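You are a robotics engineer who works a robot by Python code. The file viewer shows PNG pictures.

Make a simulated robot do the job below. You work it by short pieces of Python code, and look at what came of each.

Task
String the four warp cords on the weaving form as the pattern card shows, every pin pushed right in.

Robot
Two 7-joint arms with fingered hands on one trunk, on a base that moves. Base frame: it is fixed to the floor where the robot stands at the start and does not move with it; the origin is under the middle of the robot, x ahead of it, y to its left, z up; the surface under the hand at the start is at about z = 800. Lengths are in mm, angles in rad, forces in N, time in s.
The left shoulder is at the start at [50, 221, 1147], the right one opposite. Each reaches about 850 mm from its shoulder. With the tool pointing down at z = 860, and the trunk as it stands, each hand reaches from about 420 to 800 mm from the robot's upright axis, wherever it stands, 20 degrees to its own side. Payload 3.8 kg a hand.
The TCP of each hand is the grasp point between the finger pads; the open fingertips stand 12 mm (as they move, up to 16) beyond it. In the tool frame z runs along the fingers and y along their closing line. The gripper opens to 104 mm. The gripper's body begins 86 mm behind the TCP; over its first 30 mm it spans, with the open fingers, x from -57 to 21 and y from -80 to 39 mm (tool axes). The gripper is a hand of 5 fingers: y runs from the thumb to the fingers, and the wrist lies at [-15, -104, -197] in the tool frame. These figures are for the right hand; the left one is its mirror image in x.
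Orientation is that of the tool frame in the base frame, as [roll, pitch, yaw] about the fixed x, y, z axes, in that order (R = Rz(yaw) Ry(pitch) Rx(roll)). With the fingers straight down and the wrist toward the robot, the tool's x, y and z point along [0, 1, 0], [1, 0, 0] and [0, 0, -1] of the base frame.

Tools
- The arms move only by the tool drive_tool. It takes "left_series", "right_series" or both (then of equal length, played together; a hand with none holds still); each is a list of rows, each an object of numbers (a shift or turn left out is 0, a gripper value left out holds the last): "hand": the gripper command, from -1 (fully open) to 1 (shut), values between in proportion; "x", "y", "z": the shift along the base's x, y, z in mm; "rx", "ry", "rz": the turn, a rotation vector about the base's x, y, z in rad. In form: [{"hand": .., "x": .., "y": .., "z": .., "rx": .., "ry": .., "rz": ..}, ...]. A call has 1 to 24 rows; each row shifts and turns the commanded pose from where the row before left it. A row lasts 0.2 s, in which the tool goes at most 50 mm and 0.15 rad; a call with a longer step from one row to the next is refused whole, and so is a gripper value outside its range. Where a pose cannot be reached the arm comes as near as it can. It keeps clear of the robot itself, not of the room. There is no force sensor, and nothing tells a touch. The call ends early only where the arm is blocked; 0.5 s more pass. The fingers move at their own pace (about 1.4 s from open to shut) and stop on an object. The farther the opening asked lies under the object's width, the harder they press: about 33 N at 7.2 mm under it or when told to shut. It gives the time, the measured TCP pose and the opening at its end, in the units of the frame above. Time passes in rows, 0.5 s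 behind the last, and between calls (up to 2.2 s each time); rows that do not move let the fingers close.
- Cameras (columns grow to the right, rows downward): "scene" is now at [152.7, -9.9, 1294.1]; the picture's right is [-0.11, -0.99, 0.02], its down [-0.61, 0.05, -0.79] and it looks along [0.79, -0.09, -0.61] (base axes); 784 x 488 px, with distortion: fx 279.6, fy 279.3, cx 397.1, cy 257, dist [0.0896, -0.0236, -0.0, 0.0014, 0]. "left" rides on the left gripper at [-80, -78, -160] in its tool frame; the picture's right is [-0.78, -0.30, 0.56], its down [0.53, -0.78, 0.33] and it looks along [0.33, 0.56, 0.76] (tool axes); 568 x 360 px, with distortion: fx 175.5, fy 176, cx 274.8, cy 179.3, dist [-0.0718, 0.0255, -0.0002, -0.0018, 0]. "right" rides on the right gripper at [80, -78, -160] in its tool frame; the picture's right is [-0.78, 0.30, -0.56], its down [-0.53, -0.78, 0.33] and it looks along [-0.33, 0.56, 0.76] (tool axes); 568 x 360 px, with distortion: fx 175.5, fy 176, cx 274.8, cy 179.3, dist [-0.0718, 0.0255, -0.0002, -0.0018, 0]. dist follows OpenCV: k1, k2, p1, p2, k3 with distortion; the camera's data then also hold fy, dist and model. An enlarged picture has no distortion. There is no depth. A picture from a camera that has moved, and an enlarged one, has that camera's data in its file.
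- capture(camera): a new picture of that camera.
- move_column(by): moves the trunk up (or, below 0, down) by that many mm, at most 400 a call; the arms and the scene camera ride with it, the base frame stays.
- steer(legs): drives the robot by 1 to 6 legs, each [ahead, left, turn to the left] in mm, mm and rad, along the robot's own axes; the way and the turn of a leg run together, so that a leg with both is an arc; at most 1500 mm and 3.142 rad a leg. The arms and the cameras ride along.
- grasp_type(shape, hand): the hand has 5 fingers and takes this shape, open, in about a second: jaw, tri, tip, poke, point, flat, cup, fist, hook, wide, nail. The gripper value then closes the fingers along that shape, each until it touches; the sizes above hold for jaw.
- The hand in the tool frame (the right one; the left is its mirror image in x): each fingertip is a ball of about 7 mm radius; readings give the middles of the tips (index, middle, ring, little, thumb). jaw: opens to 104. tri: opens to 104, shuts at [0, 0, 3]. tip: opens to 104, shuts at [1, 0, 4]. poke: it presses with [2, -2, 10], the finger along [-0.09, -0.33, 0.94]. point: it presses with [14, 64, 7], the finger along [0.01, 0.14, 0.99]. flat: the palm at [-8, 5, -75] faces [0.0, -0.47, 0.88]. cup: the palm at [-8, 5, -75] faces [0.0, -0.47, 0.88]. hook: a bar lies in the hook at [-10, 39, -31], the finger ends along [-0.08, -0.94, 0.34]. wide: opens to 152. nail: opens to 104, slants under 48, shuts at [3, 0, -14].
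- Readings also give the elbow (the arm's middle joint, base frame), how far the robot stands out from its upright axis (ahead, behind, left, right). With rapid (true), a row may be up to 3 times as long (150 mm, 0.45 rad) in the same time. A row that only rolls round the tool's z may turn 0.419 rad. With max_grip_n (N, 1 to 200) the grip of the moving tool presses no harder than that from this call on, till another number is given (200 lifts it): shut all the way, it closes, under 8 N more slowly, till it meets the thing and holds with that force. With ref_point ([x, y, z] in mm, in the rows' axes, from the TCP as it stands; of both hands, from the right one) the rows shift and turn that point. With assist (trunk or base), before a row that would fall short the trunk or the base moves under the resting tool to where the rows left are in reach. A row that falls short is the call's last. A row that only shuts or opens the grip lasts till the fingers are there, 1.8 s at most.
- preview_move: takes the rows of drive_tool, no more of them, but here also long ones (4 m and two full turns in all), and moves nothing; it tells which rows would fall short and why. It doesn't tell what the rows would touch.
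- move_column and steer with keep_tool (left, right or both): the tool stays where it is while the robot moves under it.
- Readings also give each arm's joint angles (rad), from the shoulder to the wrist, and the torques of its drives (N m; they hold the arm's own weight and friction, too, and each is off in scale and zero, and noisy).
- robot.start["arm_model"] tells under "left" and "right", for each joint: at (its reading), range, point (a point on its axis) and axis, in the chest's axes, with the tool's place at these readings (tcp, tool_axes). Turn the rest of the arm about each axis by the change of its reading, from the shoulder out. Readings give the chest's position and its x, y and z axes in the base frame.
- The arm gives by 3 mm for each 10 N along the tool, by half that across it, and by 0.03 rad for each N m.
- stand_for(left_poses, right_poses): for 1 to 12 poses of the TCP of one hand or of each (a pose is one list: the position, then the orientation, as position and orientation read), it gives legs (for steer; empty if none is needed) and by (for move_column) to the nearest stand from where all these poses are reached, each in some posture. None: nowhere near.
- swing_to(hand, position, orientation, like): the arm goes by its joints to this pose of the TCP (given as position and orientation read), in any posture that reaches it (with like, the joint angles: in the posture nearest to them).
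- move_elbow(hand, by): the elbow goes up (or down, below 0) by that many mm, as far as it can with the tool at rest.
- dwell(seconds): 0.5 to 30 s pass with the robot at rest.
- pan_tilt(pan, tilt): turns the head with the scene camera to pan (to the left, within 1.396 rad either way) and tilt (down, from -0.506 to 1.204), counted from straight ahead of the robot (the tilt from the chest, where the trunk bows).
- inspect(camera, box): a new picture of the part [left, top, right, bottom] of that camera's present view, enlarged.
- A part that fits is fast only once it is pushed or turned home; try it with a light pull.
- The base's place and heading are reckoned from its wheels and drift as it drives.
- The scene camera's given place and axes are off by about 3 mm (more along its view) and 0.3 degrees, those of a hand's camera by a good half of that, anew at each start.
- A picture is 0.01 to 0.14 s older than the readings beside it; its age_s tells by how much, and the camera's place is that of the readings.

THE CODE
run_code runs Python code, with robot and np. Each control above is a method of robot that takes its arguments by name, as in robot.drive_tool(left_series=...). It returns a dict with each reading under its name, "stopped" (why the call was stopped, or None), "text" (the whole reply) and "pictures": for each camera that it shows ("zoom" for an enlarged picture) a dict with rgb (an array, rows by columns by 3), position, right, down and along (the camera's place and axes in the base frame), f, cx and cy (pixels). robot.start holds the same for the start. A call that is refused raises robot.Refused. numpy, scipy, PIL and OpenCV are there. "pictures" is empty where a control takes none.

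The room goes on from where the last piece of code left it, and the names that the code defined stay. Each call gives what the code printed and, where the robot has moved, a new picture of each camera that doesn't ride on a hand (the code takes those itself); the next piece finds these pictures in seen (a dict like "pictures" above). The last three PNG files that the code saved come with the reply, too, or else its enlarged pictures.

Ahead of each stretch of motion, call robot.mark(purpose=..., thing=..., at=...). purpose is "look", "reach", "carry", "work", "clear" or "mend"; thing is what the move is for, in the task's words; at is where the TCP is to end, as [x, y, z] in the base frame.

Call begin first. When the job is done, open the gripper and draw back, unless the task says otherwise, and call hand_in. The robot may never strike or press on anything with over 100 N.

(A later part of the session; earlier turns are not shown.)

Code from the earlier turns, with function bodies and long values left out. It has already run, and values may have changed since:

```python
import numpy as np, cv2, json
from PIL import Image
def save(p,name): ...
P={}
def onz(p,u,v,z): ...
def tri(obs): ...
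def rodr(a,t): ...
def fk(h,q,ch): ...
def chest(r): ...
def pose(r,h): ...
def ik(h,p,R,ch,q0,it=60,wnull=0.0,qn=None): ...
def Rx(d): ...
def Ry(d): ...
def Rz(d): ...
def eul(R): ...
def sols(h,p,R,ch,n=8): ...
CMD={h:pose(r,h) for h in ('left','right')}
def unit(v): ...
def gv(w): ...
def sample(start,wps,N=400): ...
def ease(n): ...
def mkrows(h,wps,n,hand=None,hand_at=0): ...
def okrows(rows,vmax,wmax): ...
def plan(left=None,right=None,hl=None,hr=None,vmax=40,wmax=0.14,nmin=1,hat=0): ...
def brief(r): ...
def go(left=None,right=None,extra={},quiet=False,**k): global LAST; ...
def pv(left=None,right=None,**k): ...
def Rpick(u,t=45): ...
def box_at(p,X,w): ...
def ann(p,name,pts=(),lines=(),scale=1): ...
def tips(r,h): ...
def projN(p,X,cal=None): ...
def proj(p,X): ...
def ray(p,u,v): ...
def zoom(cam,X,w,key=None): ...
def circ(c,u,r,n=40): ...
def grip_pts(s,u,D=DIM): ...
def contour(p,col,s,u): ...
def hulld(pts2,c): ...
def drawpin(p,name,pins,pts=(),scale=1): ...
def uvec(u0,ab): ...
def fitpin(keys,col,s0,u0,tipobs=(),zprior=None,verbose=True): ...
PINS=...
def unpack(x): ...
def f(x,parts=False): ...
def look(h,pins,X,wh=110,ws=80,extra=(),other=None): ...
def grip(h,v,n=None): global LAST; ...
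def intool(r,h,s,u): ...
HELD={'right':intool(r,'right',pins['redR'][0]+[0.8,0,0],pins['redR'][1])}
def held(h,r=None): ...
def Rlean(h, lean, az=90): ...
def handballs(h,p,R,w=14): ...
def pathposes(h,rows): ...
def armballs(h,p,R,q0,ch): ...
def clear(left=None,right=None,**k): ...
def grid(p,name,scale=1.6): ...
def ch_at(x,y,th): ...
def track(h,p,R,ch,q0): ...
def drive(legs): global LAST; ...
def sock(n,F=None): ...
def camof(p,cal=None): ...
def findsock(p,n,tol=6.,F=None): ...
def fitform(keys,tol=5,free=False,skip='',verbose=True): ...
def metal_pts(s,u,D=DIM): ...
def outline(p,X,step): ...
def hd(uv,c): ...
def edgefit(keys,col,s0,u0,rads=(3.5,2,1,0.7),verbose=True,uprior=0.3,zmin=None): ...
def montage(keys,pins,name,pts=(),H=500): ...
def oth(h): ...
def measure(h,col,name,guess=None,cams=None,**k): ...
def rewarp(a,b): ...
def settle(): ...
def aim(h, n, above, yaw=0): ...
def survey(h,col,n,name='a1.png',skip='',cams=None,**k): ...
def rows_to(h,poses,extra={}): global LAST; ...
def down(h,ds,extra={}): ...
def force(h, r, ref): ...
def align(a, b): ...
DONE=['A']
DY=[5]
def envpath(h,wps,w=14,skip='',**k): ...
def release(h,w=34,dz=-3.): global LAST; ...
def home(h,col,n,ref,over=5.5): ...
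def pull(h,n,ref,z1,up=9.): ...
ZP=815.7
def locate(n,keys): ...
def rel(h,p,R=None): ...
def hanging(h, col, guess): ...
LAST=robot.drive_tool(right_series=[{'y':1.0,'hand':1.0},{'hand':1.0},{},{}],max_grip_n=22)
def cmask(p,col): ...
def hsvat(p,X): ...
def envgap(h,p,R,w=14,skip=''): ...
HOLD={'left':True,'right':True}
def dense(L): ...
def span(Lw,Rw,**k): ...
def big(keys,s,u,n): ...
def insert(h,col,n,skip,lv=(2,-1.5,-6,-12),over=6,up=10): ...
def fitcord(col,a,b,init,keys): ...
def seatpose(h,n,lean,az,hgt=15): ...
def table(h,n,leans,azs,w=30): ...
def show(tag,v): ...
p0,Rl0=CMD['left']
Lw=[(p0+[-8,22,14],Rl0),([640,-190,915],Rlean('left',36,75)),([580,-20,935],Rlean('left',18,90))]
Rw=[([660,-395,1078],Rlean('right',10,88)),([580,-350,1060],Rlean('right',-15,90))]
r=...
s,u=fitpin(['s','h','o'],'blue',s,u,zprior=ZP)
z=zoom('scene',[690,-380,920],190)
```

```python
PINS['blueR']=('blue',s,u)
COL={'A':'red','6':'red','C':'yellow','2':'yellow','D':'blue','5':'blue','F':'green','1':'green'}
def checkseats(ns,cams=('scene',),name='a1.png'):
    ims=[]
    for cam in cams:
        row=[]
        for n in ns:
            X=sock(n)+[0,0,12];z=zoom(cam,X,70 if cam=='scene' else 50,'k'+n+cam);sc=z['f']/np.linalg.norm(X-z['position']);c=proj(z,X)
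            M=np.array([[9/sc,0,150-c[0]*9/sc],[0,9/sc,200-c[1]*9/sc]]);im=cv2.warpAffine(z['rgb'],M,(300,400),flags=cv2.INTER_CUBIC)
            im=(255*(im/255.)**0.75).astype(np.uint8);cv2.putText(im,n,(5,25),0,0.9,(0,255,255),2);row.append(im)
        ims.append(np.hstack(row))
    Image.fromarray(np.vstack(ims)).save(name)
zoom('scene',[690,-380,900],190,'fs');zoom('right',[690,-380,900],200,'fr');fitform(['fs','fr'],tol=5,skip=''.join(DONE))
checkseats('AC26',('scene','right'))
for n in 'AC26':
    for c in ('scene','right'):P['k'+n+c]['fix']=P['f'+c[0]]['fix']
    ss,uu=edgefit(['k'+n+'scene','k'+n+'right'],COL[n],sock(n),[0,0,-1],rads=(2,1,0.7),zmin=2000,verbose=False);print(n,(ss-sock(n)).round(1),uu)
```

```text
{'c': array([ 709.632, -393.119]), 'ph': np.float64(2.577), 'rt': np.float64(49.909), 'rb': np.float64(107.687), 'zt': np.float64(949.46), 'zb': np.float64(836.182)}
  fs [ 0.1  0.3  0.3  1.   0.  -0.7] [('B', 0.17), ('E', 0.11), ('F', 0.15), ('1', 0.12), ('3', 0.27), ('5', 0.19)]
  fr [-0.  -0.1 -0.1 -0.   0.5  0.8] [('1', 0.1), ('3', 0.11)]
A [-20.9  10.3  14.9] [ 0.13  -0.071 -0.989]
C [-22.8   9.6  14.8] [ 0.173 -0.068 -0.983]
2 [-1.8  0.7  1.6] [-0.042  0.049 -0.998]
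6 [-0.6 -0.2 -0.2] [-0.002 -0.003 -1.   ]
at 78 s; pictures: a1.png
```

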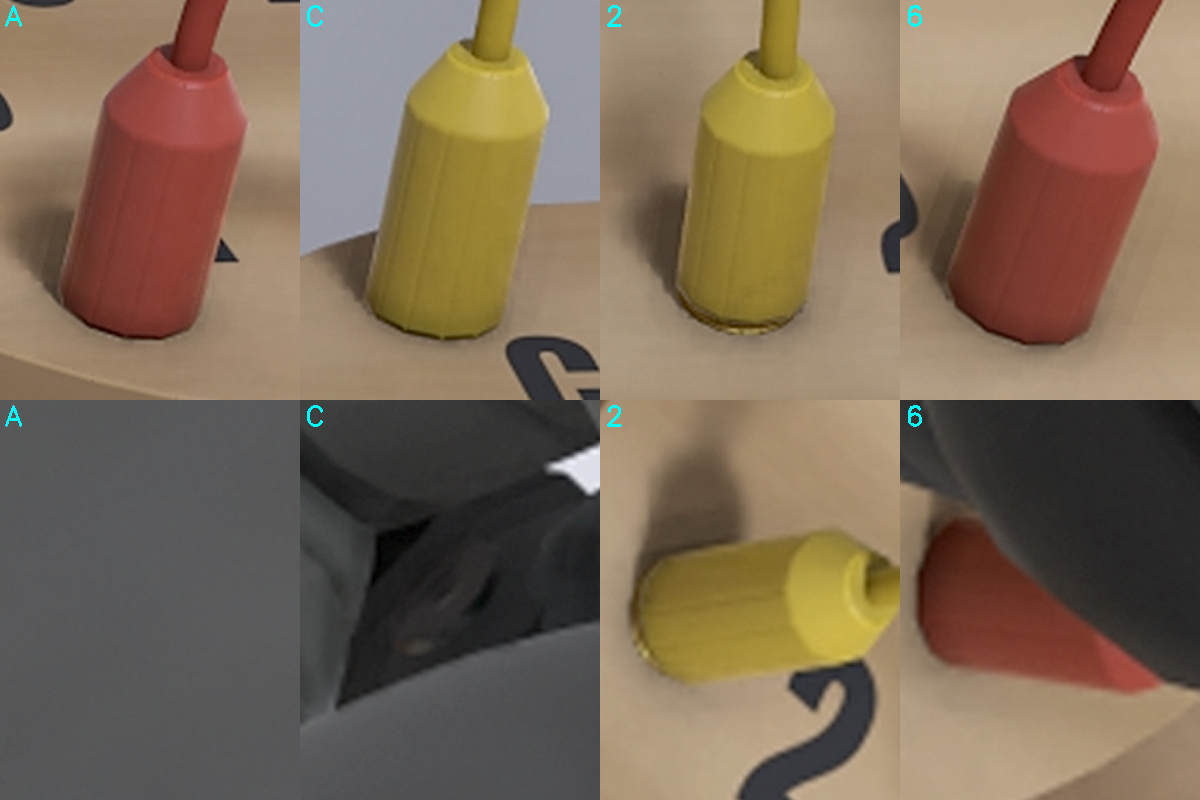

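```python
s,u=np.array([594.5,-149.8,816.]),unit([-0.055,-1,0]);PINS['blueR']=('blue',s,u)
g=s-14.5*u+[0,0,1.4];RpR=Rpick(u);tp=g-RpR@[0,-0.3,3.6]
Rw=[(tp+[-3,4,90],Rx(6)@RpR),(tp+[0,1,22],RpR)]
gap=clear(right=Rw+[(tp,RpR)]);pv(right=Rw+[(tp,RpR)])
robot.mark(purpose='reach',thing='blue cord, right pin',at=tp.round().tolist())
if gap>20:
    r=go(right=Rw,vmax=32);settle()
    zoom('right',g+[0,0,10],120,'h');drawpin(P['h'],'a3.png',[(s,u)],[(t,7) for t in tips(LAST,'right')],1.2)
    t=rel('right',tp);r=go(right=[t],vmax=10);settle()
    look('right',[(s,u)],g);print(tips(LAST,'right'),g)
```

```text
arm gap [110, 74, 57, 67, 65, 77, 86, 90]
8 rows: every row is in reach
right fingertips at the last pose, as now bent (base frame): [[616.0, -137.0, 817.0], [592.0, -106.0, 859.0], [589.0, -112.0, 876.0], [588.0, -115.0, 888.0], [572.0, -134.0, 818.0]]
t 80.7 stopped None base [19.9, -108.6, 0.005] chest [31.5, -109.4, 1152.0]
left [577.9 161.8 934.8] err [-2.1 -0.8 -0.2] [-0.08  0.08 -0.27] w 31.1 idx [-0.6, 23.6, 3.3] th [0.2, -24.8, 3.5] 
   q [1.025, 1.19, -0.838, 1.829, 1.262, -1.005, 0.653] el [181.5, 373.9, 1077.5] tq [12.65, 7.19, 8.6, 0.13, -0.08, 0.94, 0.04]
right [ 594.2 -131.2  841.1] err [-1.5  0.6 -0.8] [-0.1  -0.1  -0.12] w 28.7 idx [0.0, 21.8, 4.3] th [-0.1, -23.4, 3.3] 
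   q [1.518, -0.07, -1.799, 1.084, -2.513, 1.751, -2.121] el [353.8, -278.1, 1083.5] tq [13.54, -1.67, 6.05, -0.67, -0.58, 0.49, -0.08]
left now [579.3 159.4 935.6] err [-0.7 -3.1  0.6] [-0.02 -0.06 -0.06]
right now [ 595.  -133.   842.4] err [-0.7 -1.2  0.5] [-0.2  -0.16  0.02]
t 82.0 stopped None base [19.9, -108.6, 0.005] chest [31.7, -108.7, 1150.1]
left [578.1 161.8 934.6] err [-1.9 -0.8 -0.4] [-0.08  0.08 -0.16] w 31.1 idx [-0.6, 23.6, 3.3] th [0.2, -24.8, 3.5] 
   q [1.026, 1.192, -0.836, 1.831, 1.262, -1.007, 0.653] el [177.8, 376.5, 1078.2] tq [13.19, 6.96, 8.63, 0.19, -0.04, 0.92, 0.01]
right [ 596.5 -131.5  818.3] err [ 0.   0.1 -1.2] [-0.09 -0.02 -0.08] w 28.7 idx [0.0, 21.8, 4.3] th [-0.1, -23.4, 3.3] 
   q [1.447, -0.086, -1.765, 1.028, -2.594, 1.73, -2.136] el [347.0, -278.1, 1064.4] tq [13.45, -1.13, 5.8, 0.58, -0.64, 0.51, 0.03]
left now [579.5 159.4 935.5] err [-0.5 -3.1  0.4] [-0.02 -0.04 -0.05]
right now [ 596.  -131.7  819.2] err [-0.4 -0.1 -0.2] [-0.18 -0.1  -0.  ]
[array([ 617.645, -135.964,  816.21 ]), array([ 572.547, -132.841,  816.901])] [ 595.296 -135.322  817.4  ]
at 82 s; pictures: scene, a3.png, a1.png, a2.png
```

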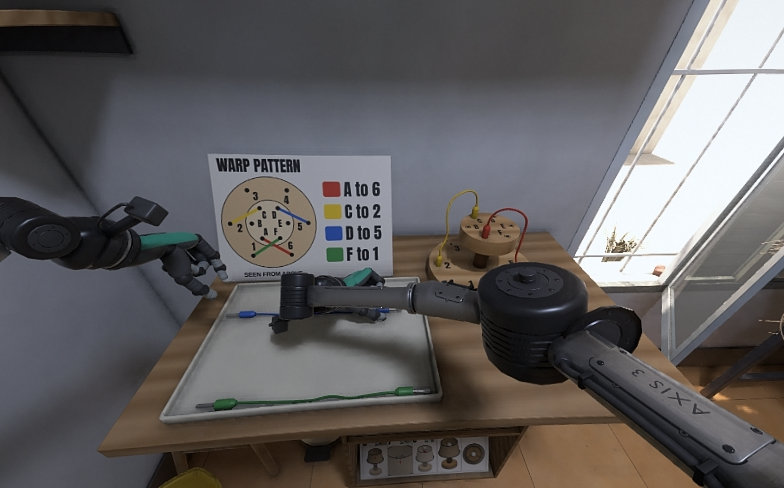

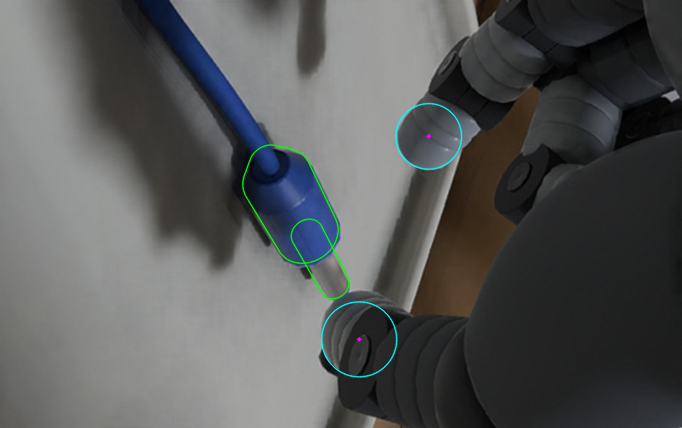

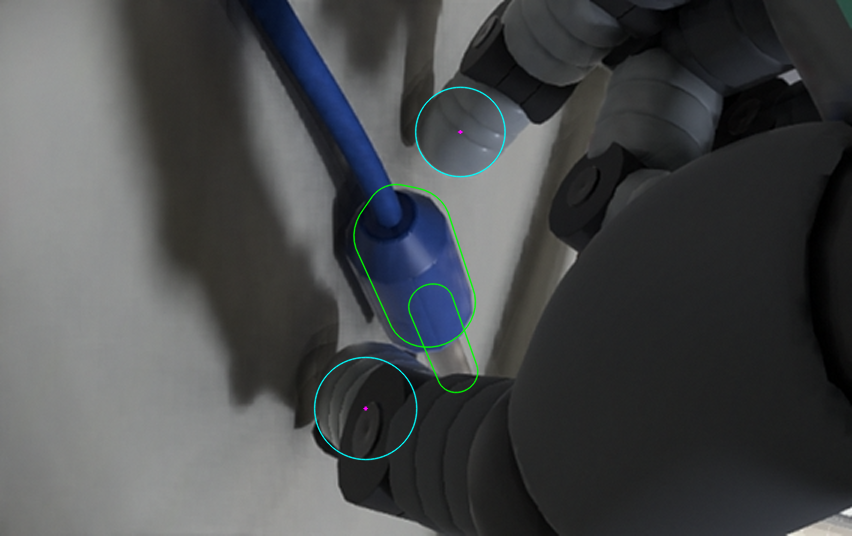

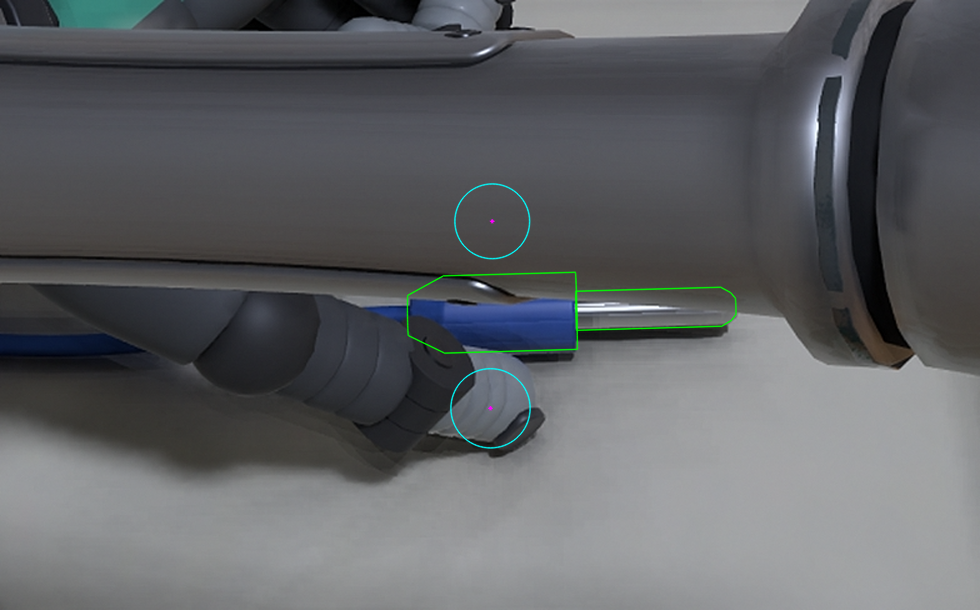

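```python
r=grip('right',1.0,22);settle()
HELD['right']=intool(LAST,'right',s,u);HOLD['right']=True
p0,Ra=CMD['right']
Rw=[(p0+[0,1,12],Ra),(p0+[1,10,45],Rx(10)@Ra),([600,-78,950],Rz(-2)@Rlean('right',-10)),([602,-25,1030],Rlean('right',20)),([600,0,1092],Rlean('right',43))]
gap=clear(right=Rw,vmax=28,wmax=0.1);pv(right=Rw,vmax=28,wmax=0.1)
if gap>20 and 5<r['right_gripper_width']<15:
    robot.mark(purpose='carry',thing='blue cord',at=[600,0,1092])
    r=go(right=Rw,vmax=28,wmax=0.1)
```

```text
t 83.1 stopped None base [19.9, -108.6, 0.005] chest [31.4, -108.7, 1150.1]
left [578.  161.8 934.6] err [-2.  -0.8 -0.4] [-0.08  0.08 -0.27] w 31.1 idx [-0.6, 23.6, 3.3] th [0.2, -24.8, 3.5] 
   q [1.025, 1.192, -0.838, 1.829, 1.262, -1.007, 0.653] el [177.8, 376.5, 1078.2] tq [13.0, 6.94, 8.58, 0.11, -0.05, 0.9, 0.03]
right [ 596.5 -131.6  818.7] err [ 0.  -0.  -0.8] [-0.1  -0.1  -0.12] w 9.6 idx [0.9, 11.8, 4.1] th [-0.2, -14.7, 3.3] 
   q [1.447, -0.086, -1.766, 1.028, -2.594, 1.73, -2.136] el [347.0, -278.1, 1064.4] tq [12.57, -1.46, 5.65, 0.58, -0.29, 0.32, 0.0]
left now [578.8 159.3 936. ] err [-1.2 -3.3  1. ] [ 0.01 -0.11 -0.14]
right now [ 596.8 -132.1  819.5] err [ 0.4 -0.5  0.1] [-0.11 -0.23  0.05]
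arm gap [85, 79, 77, 81, 79, 74, 58, 46, 42, 44, 50, 59, 71, 84, 98, 112, 127, 138, 135, 130, 126, 125]
22 rows: every row is in reach
right fingertips at the last pose, as now bent (base frame): [[611.0, 3.0, 1089.0], [597.0, -47.0, 1128.0], [594.0, -63.0, 1122.0], [594.0, -76.0, 1117.0], [587.0, 2.0, 1090.0]]
t 89.0 stopped None base [19.9, -108.6, 0.005] chest [31.3, -108.6, 1153.5]
left [578.  161.7 934.7] err [-2.  -0.9 -0.3] [-0.08  0.08 -0.27] w 31.1 idx [-0.6, 23.6, 3.3] th [0.2, -24.8, 3.5] 
   q [1.021, 1.19, -0.84, 1.826, 1.26, -1.004, 0.653] el [178.0, 375.9, 1080.8] tq [12.99, 7.01, 8.68, 0.0, -0.1, 0.87, 0.03]
right [ 600.6   -1.  1092.8] err [ 0.6 -1.   0.8] [0.32 0.07 0.02] w 10.6 idx [0.9, 11.8, 4.1] th [0.0, -13.0, 3.0] 
   q [1.492, 0.384, -1.08, 1.63, -2.149, 1.107, -1.703] el [347.8, -416.8, 1101.3] tq [13.13, -0.55, 8.7, 1.53, -0.26, -1.13, -0.11]
at 89 s; pictures: scene
```

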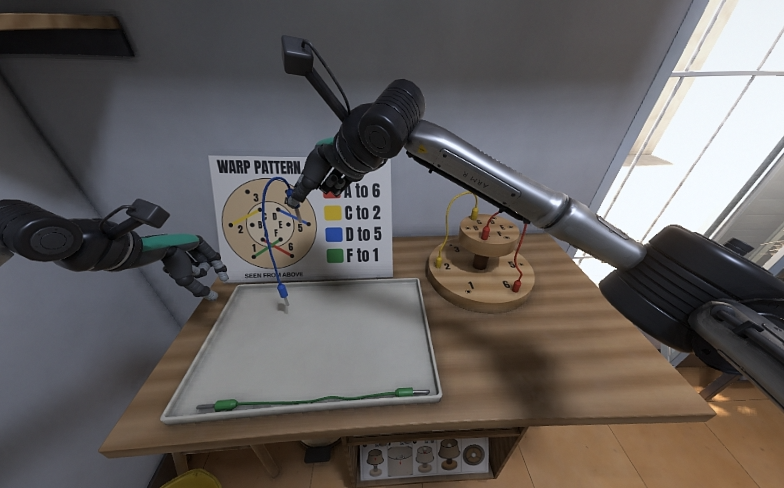

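```python
settle()
HANG=hanging('left','blue',[602,56,883])
s,u=edgefit(['s','h','o'],'blue',*HANG,rads=(3,2,1,0.7),uprior=0.1);HANG=(s,u)
montage(['s','h','o'],[(s,u)],'a1.png')
measure('right','blue','a2.png',cams=('scene','right'),rads=(3,2,1,0.7),uprior=1)
```

```text
left now [578.3 159.8 935.2] err [-1.7 -2.8  0.1] [ 0.09  0.07 -0.12]
right now [ 601.7   -1.9 1093. ] err [ 1.7 -1.9  1. ] [ 0.19 -0.02 -0.09]
blob [598.525  62.975 891.878] [0.7, 0.7]
edge blue sh [598.8  62.4 878.4] u [-0.028 -0.027 -0.999] tip [598.   61.6 849.4] n [('s', 0, 105), ('s', 1, 45), ('l', 0, 50), ('l', 1, 15)] res 0.1
edge blue sh [601.1  62.9 876.5] u [-0.035 -0.052 -0.998] tip [600.1  61.4 847.6] n [('s', 0, 105), ('s', 1, 50), ('l', 0, 8), ('l', 1, 13), ('r', 0, 87), ('r', 1, 10)] res 0.16
edge blue sh [ 601.7    1.5 1074.3] u [-0.019 -0.082 -0.996] tip [ 601.2   -0.8 1045.4] n [('s', 0, 60), ('s', 1, 62), ('r', 0, 57)] res 0.14
  in tool [-10.3   0.1  16. ] [-0.742 -0.02   0.671]
at 89 s; pictures: a1.png, a2.png
```

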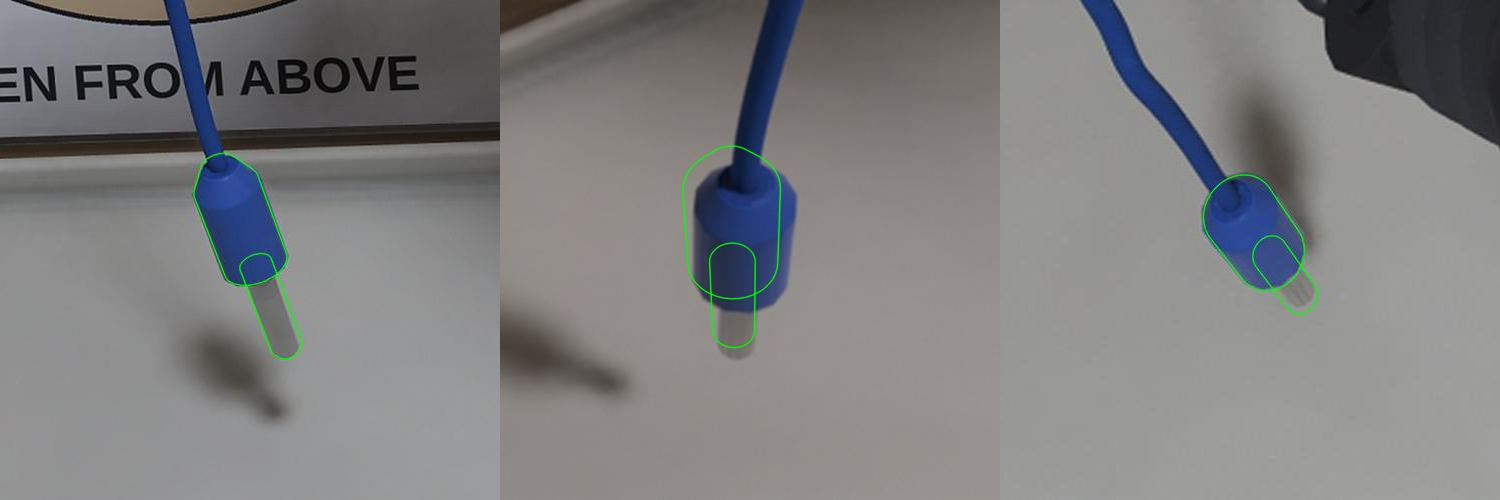

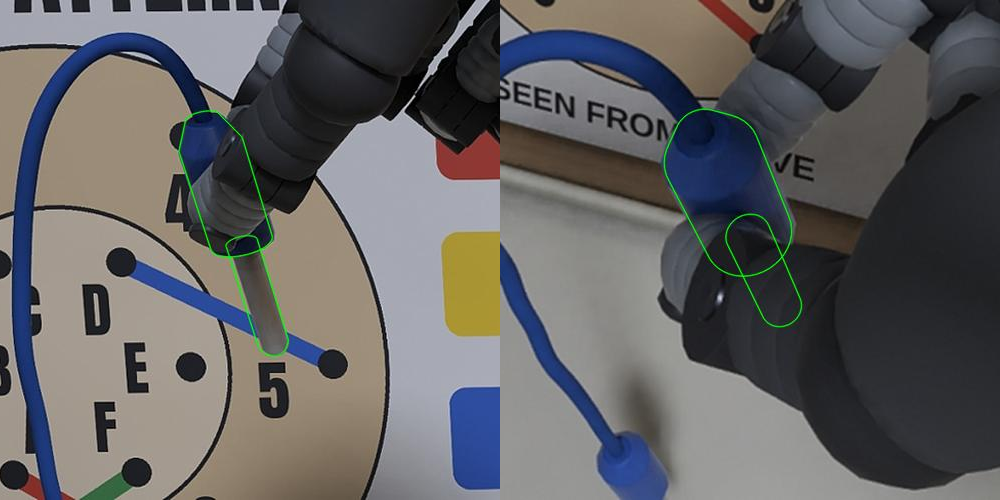

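```python
s,u=np.array([599.5,62.2,877.]),unit([-0.028,-0.04,-1]);HANG=(s,u)
g=s-15*u;RL=Rx(-2)@Rlean('left',17);tp=g-RL@[0,-0.5,3.6]
robot.mark(purpose='reach',thing='blue cord, hanging pin',at=tp.round().tolist())
t=rel('left',tp,RL);Lw=[(t[0]+[0,40,6],RL),t]
if clear(left=Lw,vmax=25)>12:
    r=go(left=Lw,hl=gv(32),vmax=25);settle()
    look('left',[HANG],g,other=70)
    print(tips(LAST,'left'),g)
    s2,u2=edgefit(['s','h','o'],'blue',s,u,rads=(3,2,1,0.7),uprior=0.1)
```

```text
arm gap [117, 102, 84, 67, 52, 41, 37]
t 91.2 stopped None base [19.9, -108.6, 0.005] chest [31.4, -108.6, 1153.5]
left [600.6  64.8 893.6] err [-1.5 -1.9 -1.6] [ 0.09 -0.03 -0.26] w 30.2 idx [-0.6, 23.6, 3.3] th [0.1, -24.3, 3.1] 
   q [1.03, 0.923, -0.925, 1.787, 0.984, -1.035, 0.848] el [231.0, 331.3, 1036.4] tq [14.31, 4.93, 8.24, 1.17, -0.18, 0.98, 0.02]
right [ 600.7   -1.  1092.6] err [ 0.7 -1.   0.6] [0.32 0.07 0.02] w 10.6 idx [0.9, 11.8, 4.1] th [0.0, -13.0, 3.0] 
   q [1.492, 0.384, -1.08, 1.63, -2.149, 1.107, -1.703] el [347.8, -416.8, 1101.3] tq [13.47, 0.44, 8.61, 1.49, -0.28, -1.04, -0.08]
left now [601.9  63.6 894.9] err [-0.2 -3.1 -0.3] [ 0.12 -0.15 -0.16]
right now [ 601.7   -1.9 1093. ] err [ 1.7 -1.9  1. ] [ 0.18 -0.03 -0.09]
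[array([625.533,  61.9  , 892.063]), array([577.635,  62.758, 891.901])] [599.92   62.799 891.982]
edge blue sh [601.   63.  875.6] u [ 0.011 -0.009 -1.   ] tip [601.3  62.8 846.6] n [('s', 0, 76), ('s', 1, 25), ('l', 0, 65), ('l', 1, 9), ('r', 0, 83), ('r', 1, 20)] res 0.15
at 91 s; pictures: scene, a1.png, a2.png, a3.png
```

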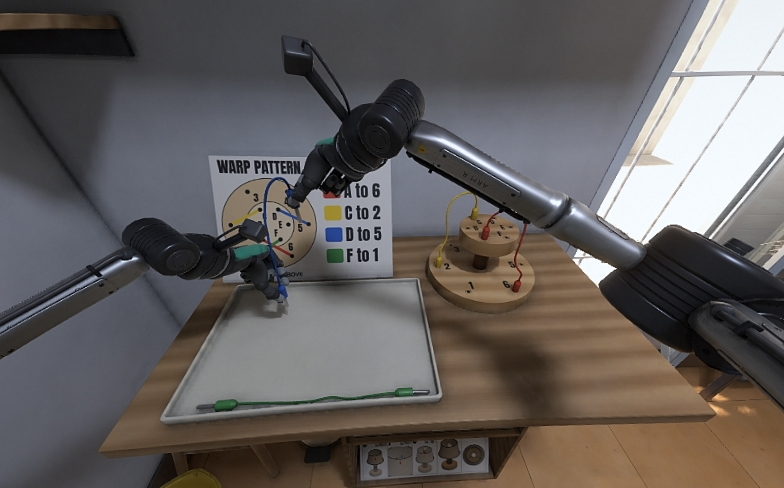

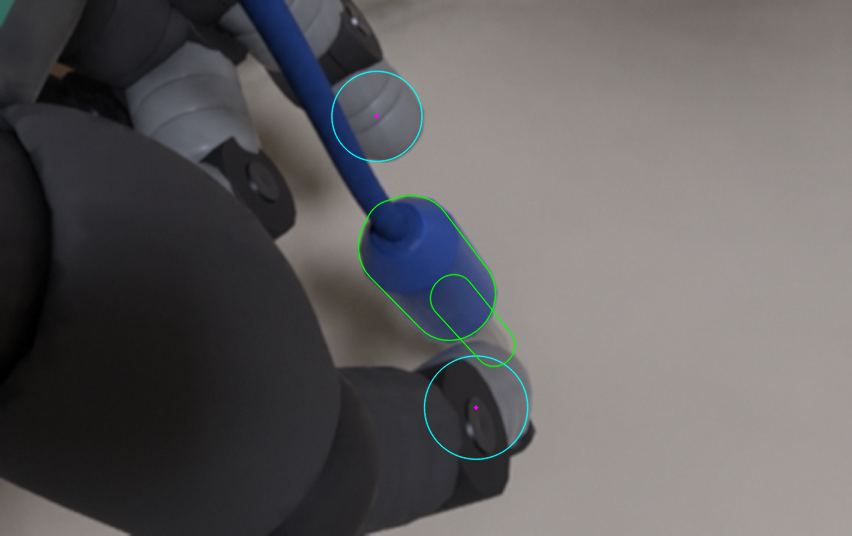

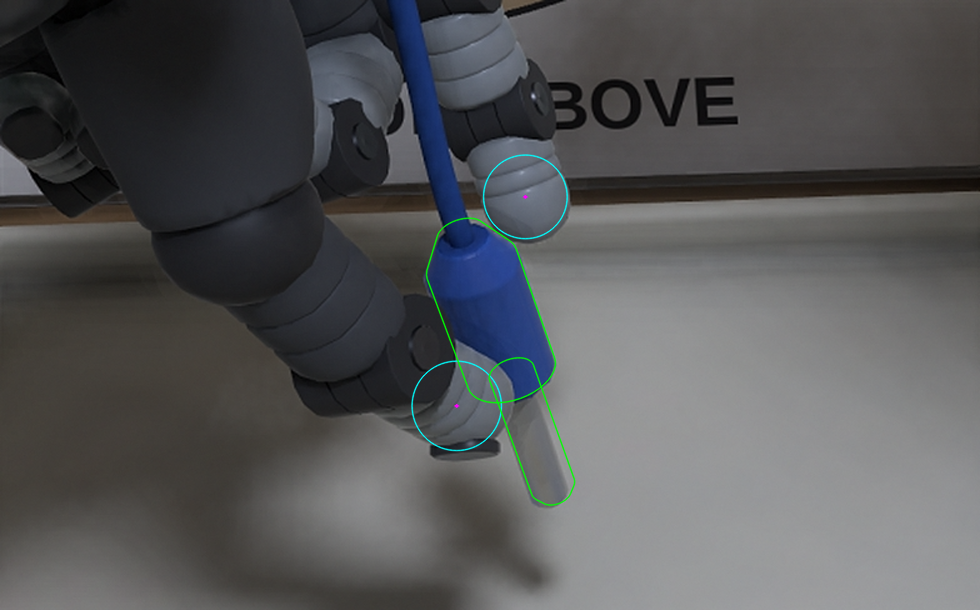

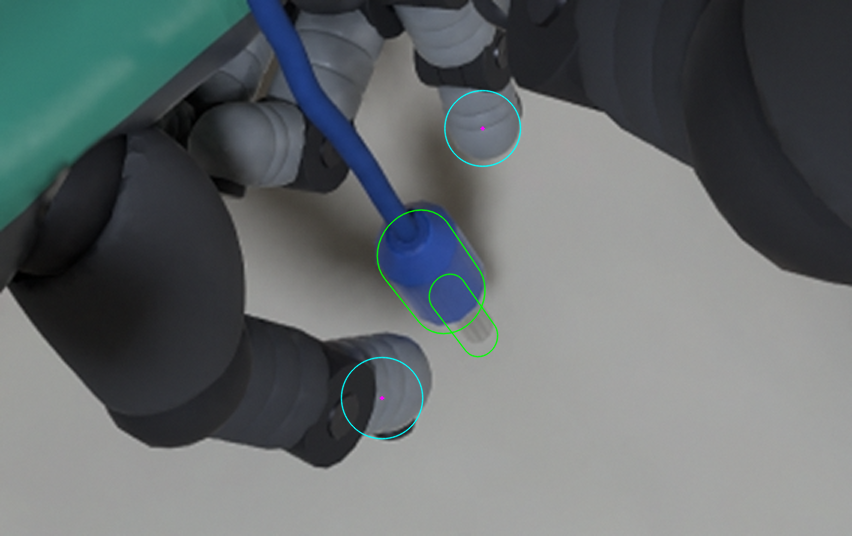

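```python
LAST=robot.drive_tool(left_series=[{'y':0.5,'z':-0.7,'hand':1.0},{'hand':1.0},{},{}],max_grip_n=22);CMD['left']=(CMD['left'][0]+[0,0.5,-0.7],CMD['left'][1]);brief(LAST);settle()
HELD['left']=intool(LAST,'left',s2,u2);HOLD['left']=True
measure('left','blue','a1.png',rads=(2.5,1.5,1,0.7))
RD=Rlean('left',16,38)
Lw=[([606,52,960],Rlean('left',16,85)),([620,0,1050],Rlean('left',16,62)),([635,-60,1102],RD)]
Rw=[([602,-70,1098],Rlean('right',44,88)),([615,-205,1098],Rlean('right',45,80))]
clear(left=Lw,right=Rw,vmax=30);pv(left=Lw,right=Rw,vmax=30);span(Lw,Rw,vmax=30)
```

```text
t 93.3 stopped None base [19.9, -108.6, 0.005] chest [31.4, -108.6, 1153.5]
left [600.7  65.1 893.6] err [-1.4 -2.1 -0.9] [ 0.09 -0.03 -0.26] w 6.1 idx [-1.0, 9.5, 4.2] th [0.6, -13.3, 3.4] 
   q [1.03, 0.925, -0.923, 1.785, 0.986, -1.035, 0.848] el [231.0, 331.3, 1036.4] tq [14.98, 4.99, 8.33, 1.19, -0.19, 0.86, 0.04]
right [ 600.7   -1.  1092.5] err [ 0.7 -1.   0.5] [0.32 0.07 0.02] w 10.6 idx [0.9, 11.8, 4.1] th [0.0, -13.0, 3.0] 
   q [1.492, 0.384, -1.08, 1.63, -2.149, 1.107, -1.703] el [347.8, -416.8, 1101.3] tq [13.71, -0.11, 8.64, 1.46, -0.3, -1.03, -0.07]
left now [602.   63.9 895. ] err [-0.1 -3.4  0.5] [ 0.07 -0.17 -0.16]
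right now [ 601.8   -1.9 1093. ] err [ 1.8 -1.9  1. ] [ 0.18 -0.03 -0.09]
edge blue sh [602.7  64.4 874.9] u [-0.023  0.016 -1.   ] tip [602.   64.9 845.9] n [('s', 0, 58), ('s', 1, 40), ('l', 0, 45), ('r', 0, 64), ('r', 1, 20)] res 0.14
  in tool [ 7.1  0.6 18.9] [ 0.339 -0.026  0.94 ]
arm gap [37, 39, 44, 51, 58, 68, 61, 59, 60, 63, 67, 61, 59]
13 rows: every row is in reach
left fingertips at the last pose, as now bent (base frame): [[642.0, -55.0, 1098.0], [613.0, -49.0, 1153.0], [597.0, -40.0, 1156.0], [587.0, -34.0, 1158.0], [626.0, -72.0, 1099.0]]
right fingertips at the last pose, as now bent (base frame): [[626.0, -204.0, 1095.0], [604.0, -253.0, 1133.0], [600.0, -268.0, 1126.0], [596.0, -280.0, 1121.0], [602.0, -201.0, 1095.0]]
span [199, 181, 165, 152, 141, 134, 131, 131, 133, 137, 141, 144, 146]
at 93 s; pictures: scene, a1.png
```

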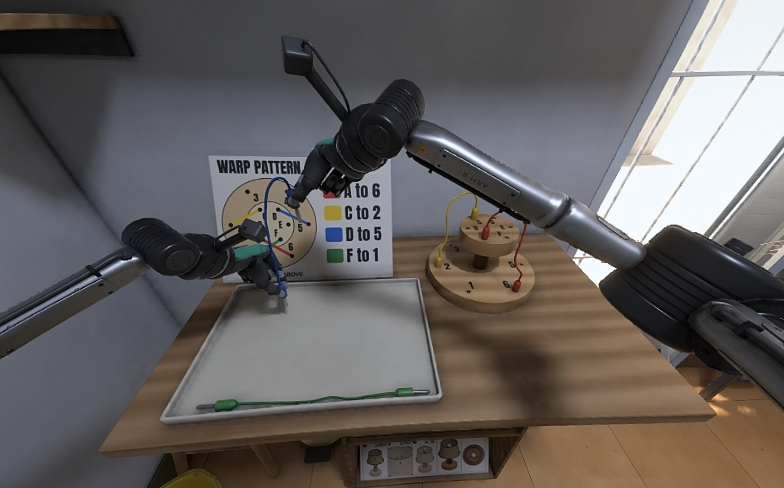

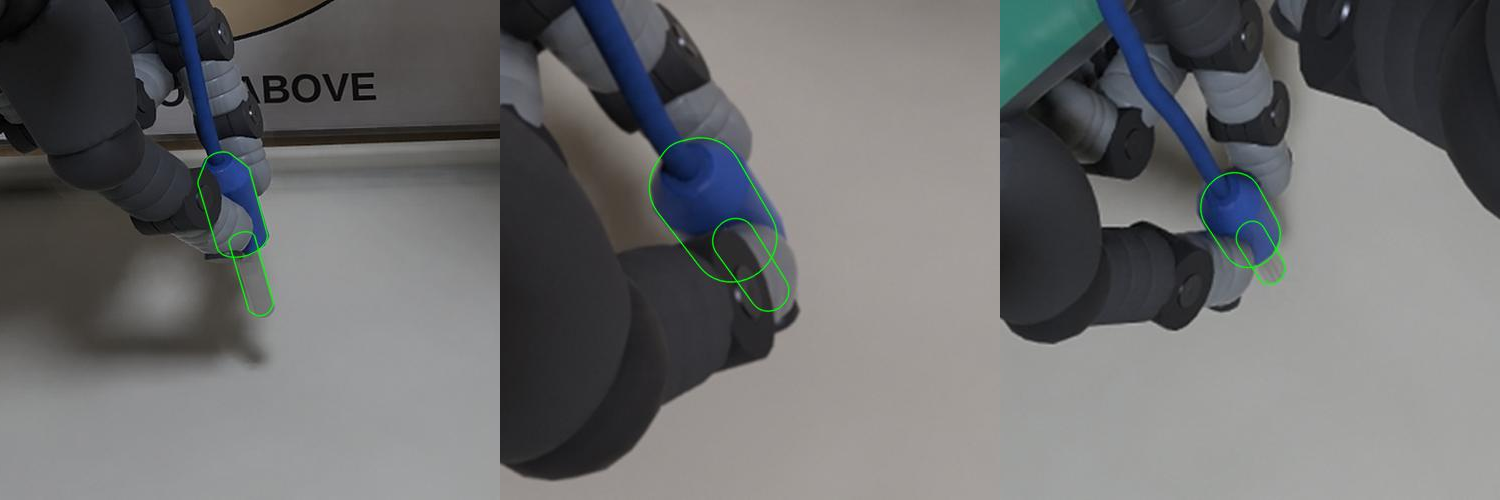

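```python
robot.mark(purpose='carry',thing='blue cord',at=[662,-422,1102])
r=go(left=Lw,right=Rw,vmax=30)
if not r['stopped'] and min(r['left_gripper_width'],r['right_gripper_width'])>5:
    z=zoom('scene',[620,-130,1100],300);ann(z,'a1.png')
    print(held('left')[0]+29*held('left')[1],held('right')[0]+29*held('right')[1])
```

```text
t 97.0 stopped None base [19.9, -108.6, 0.005] chest [31.2, -109.4, 1152.2]
left [ 634.9  -61.4 1102.8] err [-0.1 -1.4  0.8] [ 0.01  0.16 -0.45] w 6.1 idx [-1.0, 9.5, 4.2] th [0.6, -13.3, 3.4] 
   q [1.658, 0.215, -1.07, 1.388, 0.646, -1.983, 1.765] el [358.9, 153.1, 1142.0] tq [18.29, 1.73, 6.89, 0.0, -0.63, 0.38, 0.01]
right [ 614.9 -206.4 1098. ] err [-0.1 -1.4  0. ] [ 0.21 -0.01  0.01] w 10.6 idx [0.9, 11.8, 4.1] th [0.0, -13.0, 3.0] 
   q [1.36, 0.902, -0.906, 1.85, -1.95, 1.054, -1.819] el [265.7, -544.9, 1093.9] tq [12.04, 2.06, 8.36, 0.83, -0.21, -0.96, -0.06]
[ 631.905  -59.303 1053.774] [ 614.866 -203.578 1050.42 ]
at 97 s; pictures: scene, a1.png
```

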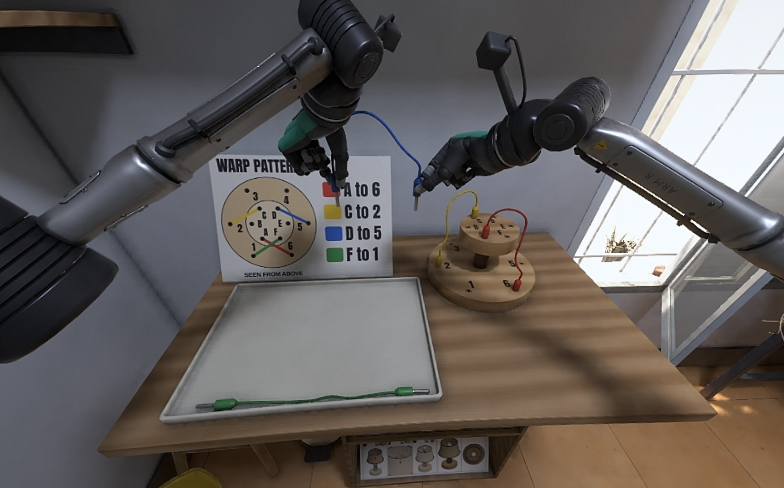

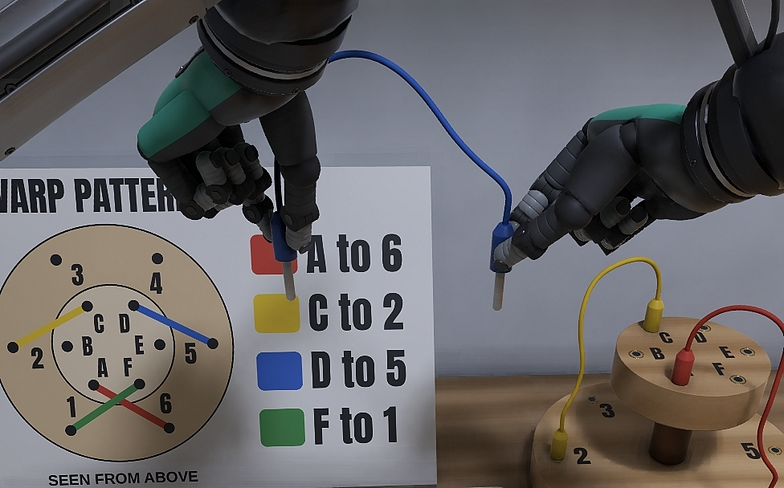

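```python
r=drive([[24,-365,0]])
```

```text
t 99.6 stopped None base [46.4, -477.4, 0.013] chest [58.1, -480.7, 1151.3]
left [ 660.3 -429.6 1102.3] err [-0.8 -5.7  0.3] [ 0.03  0.07 -0.14] w 6.1 idx [-1.0, 9.5, 4.2] th [-0.7, -13.2, 2.8] 
   q [1.658, 0.213, -1.068, 1.386, 0.644, -1.988, 1.772] el [384.0, -216.6, 1146.1] tq [18.51, 2.01, 6.98, 0.26, -0.62, 0.32, 0.04]
right [ 641.3 -575.  1097.2] err [-1.  -6.  -0.8] [ 0.3  -0.16 -0.06] w 10.6 idx [0.9, 11.8, 4.1] th [0.0, -13.0, 3.0] 
   q [1.36, 0.902, -0.904, 1.852, -1.95, 1.054, -1.819] el [296.6, -913.6, 1093.3] tq [11.66, 2.22, 8.59, 1.28, -0.24, -1.03, -0.05]
at 100 s; pictures: scene
```

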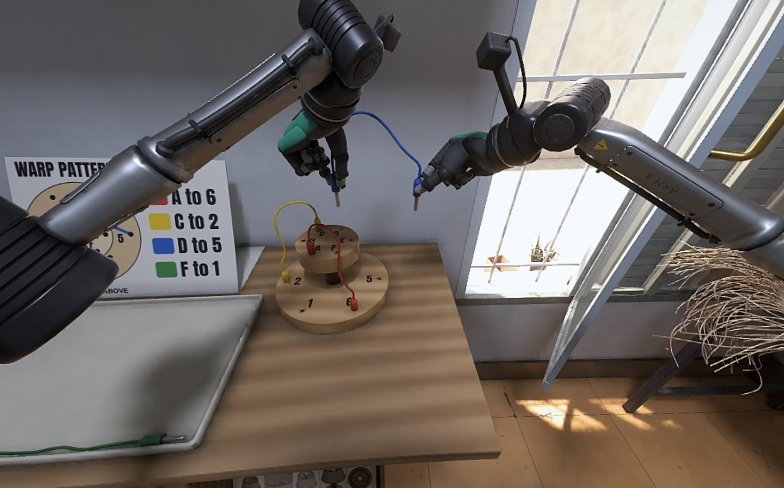

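```python
settle()
for h in CMD:CMD[h]=pose(LAST,h)
zoom('scene',[690,-400,900],210,'fs');zoom('left',[700,-400,920],170,'fl');zoom('right',[690,-400,920],170,'fr')
obs=fitform(['fs','fl','fr'],tol=12,skip=''.join(DONE),verbose=False)
obs=fitform(['fs','fl','fr'],tol=4,skip=''.join(DONE))
ann(P['fs'],'a3.png',[sock(a) for a in 'ABCDEF123456'],scale=1.3)
measure('left','blue','a1.png',rads=(3,2,1,0.7))
measure('right','blue','a2.png',rads=(3,2,1,0.7))
```

```text
left now [ 661.9 -425.6 1102.8] err [ 0.8 -1.7  0.8] [-0.03  0.08 -0.12]
right now [ 642.7 -571.1 1097.8] err [ 0.5 -2.1 -0.2] [ 0.13 -0.04 -0.3 ]
{'c': array([ 708.845, -389.341]), 'ph': np.float64(2.577), 'rt': np.float64(49.908), 'rb': np.float64(107.688), 'zt': np.float64(949.636), 'zb': np.float64(836.357)}
  fs [-0.3 -0.1  0.1  0.6 -0.7 -0.2] [('B', 0.13), ('D', 0.06), ('E', 0.05), ('1', 0.07), ('5', 0.14)]
  fl [ 0.7 -0.1 -0.   0.4  0.6 -0.8] [('D', 0.02), ('E', 0.01), ('F', 0.11), ('4', 0.04), ('5', 0.02)]
  fr [-0.3  0.6 -0.1 -1.4  0.6 -0.2] [('D', 0.04), ('E', 0.1), ('F', 0.11), ('1', 0.07), ('4', 0.11)]
edge blue sh [ 662.5 -426.3 1082.2] u [-0.062 -0.025 -0.998] tip [ 660.7 -427.  1053.3] n [('s', 0, 75), ('s', 1, 76), ('l', 0, 41), ('l', 1, 14), ('r', 0, 37), ('r', 1, 57)] res 0.16
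  in tool [ 4.9 -0.2 20. ] [ 0.307 -0.057  0.95 ]
edge blue sh [ 643.2 -564.5 1079.5] u [-0.005  0.035 -0.999] tip [ 643.  -563.5 1050.5] n [('s', 0, 81), ('s', 1, 72), ('r', 0, 46), ('l', 0, 49), ('l', 1, 19)] res 0.16
  in tool [-8.4 -0.7 17.6] [-0.685 -0.011  0.729]
at 100 s; pictures: a3.png, a1.png, a2.png
```

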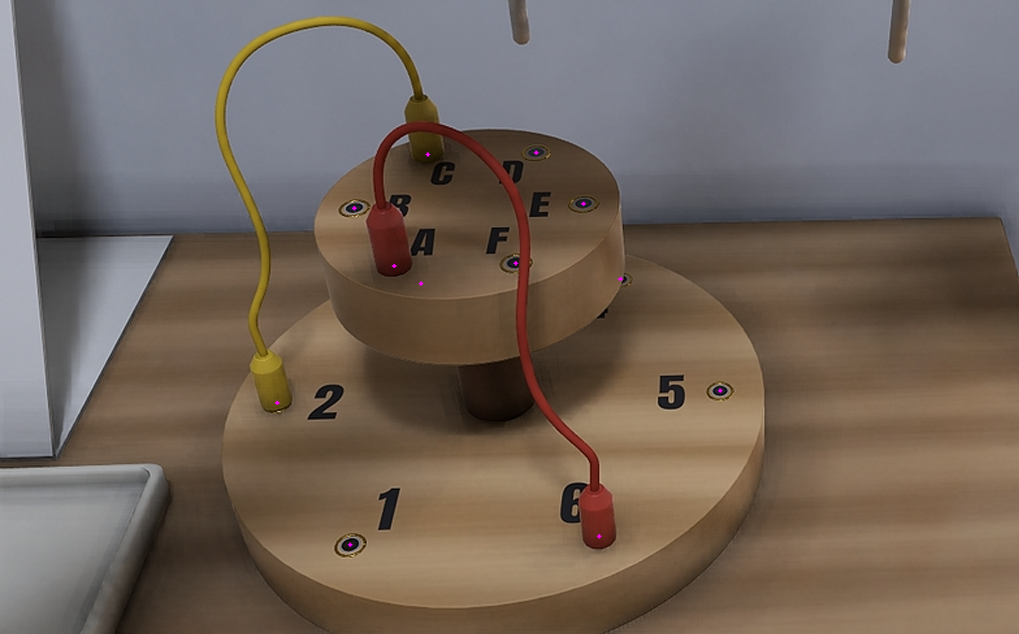

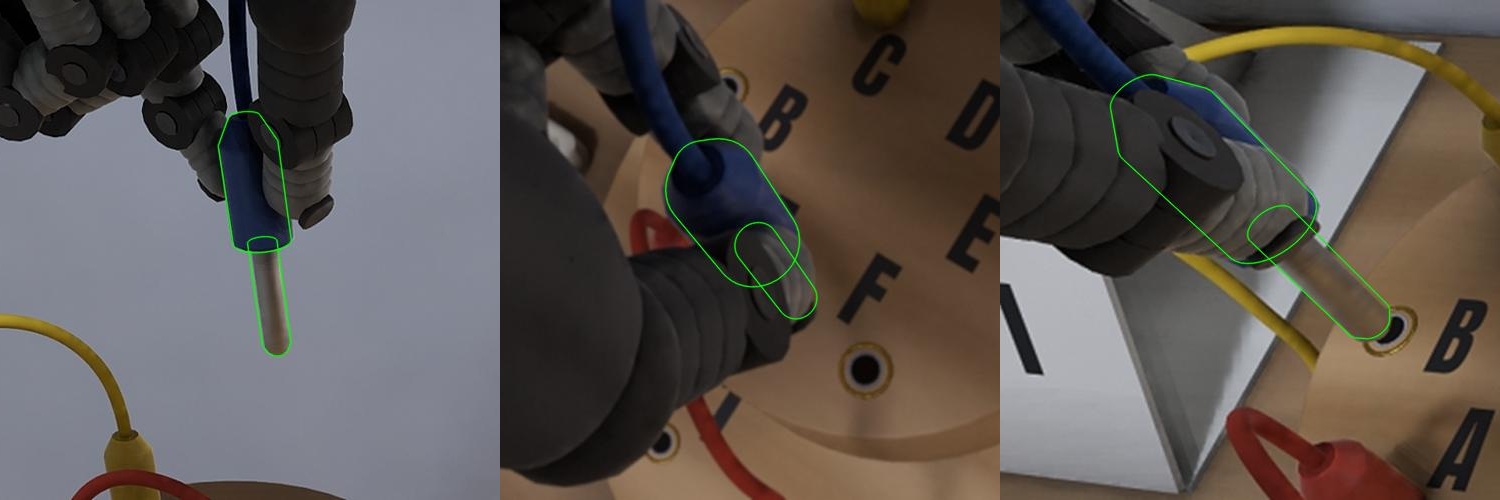

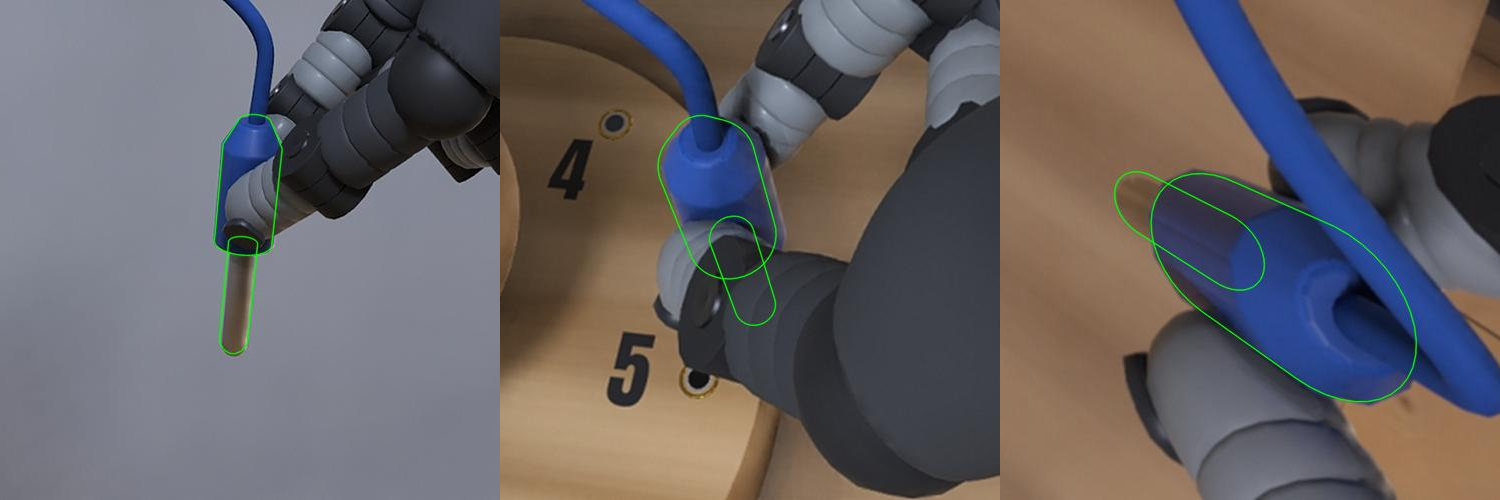

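```python
DY[0]=9
for yaw in (-6,-3,0,3,6):
    p,R=aim('left','D',-29,yaw=yaw);HOLD['left']=False;print(yaw,envgap('left',p,R,14),envgap('left',p,R,28)['yellow'],np.degrees(np.arctan2(-R[1,2],R[0,2])).round(),np.degrees(np.arccos(-R[2,2])).round());HOLD['left']=True
pl=aim('left','D',5,yaw=0)
Lw=[(pl[0]+[-25,-4,85],pl[1]),(pl[0]+[-2,-1,35],pl[1]),pl]
R5=Rlean('right',44,80)
Rw=[([675,-560,1020],R5),([698,-535,935],R5)]
envpath('right',Rw,vmax=25);envpath('left',Lw,vmax=25);clear(left=Lw,right=Rw,vmax=25);pv(left=Lw,right=Rw,vmax=25);span(Lw,Rw,vmax=25)
```

```text
-6 {'top': (9, 5), 'base': (123, 5), 'A': (38, 17), '6': (145, 6), 'C': (17, 1), '2': (153, 18), 'red': (25, 23), 'yellow': (6, 12)} (6, 12) 34.0 18.0
-3 {'top': (9, 5), 'base': (123, 5), 'A': (37, 17), '6': (146, 6), 'C': (16, 1), '2': (153, 18), 'red': (26, 23), 'yellow': (6, 12)} (6, 12) 31.0 18.0
0 {'top': (9, 5), 'base': (123, 5), 'A': (36, 17), '6': (146, 6), 'C': (15, 1), '2': (153, 0), 'red': (27, 22), 'yellow': (7, 12)} (7, 12) 28.0 18.0
3 {'top': (9, 5), 'base': (123, 5), 'A': (36, 17), '6': (147, 6), 'C': (14, 1), '2': (153, 0), 'red': (27, 22), 'yellow': (7, 12)} (7, 12) 25.0 18.0
6 {'top': (9, 5), 'base': (123, 5), 'A': (35, 17), '6': (148, 6), 'C': (13, 1), '2': (152, 0), 'red': (27, 22), 'yellow': (8, 12)} (8, 2) 22.0 18.0
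right room gaps {'top': (67, 5), 'base': (52, 28), 'A': (155, 5), '6': (115, 28), 'C': (161, 0), '2': (238, 28), 'red': (113, 6), 'yellow': (171, 0)}
left room gaps {'top': (4, 28), 'base': (118, 28), 'A': (61, 17), '6': (157, 28), 'C': (32, 0), '2': (157, 28), 'red': (43, 17), 'yellow': (26, 15)}
arm gap [58, 57, 57, 59, 58, 54, 48, 44, 41]
9 rows: every row is in reach
left fingertips at the last pose, as now bent (base frame): [[756.0, -411.0, 1001.0], [724.0, -406.0, 1057.0], [709.0, -397.0, 1057.0], [698.0, -390.0, 1058.0], [742.0, -429.0, 1000.0]]
right fingertips at the last pose, as now bent (base frame): [[708.0, -535.0, 932.0], [687.0, -583.0, 970.0], [682.0, -599.0, 964.0], [679.0, -611.0, 959.0], [684.0, -532.0, 932.0]]
span [148, 152, 158, 163, 163, 159, 154, 149, 146]
at 100 s; pictures: scene
```

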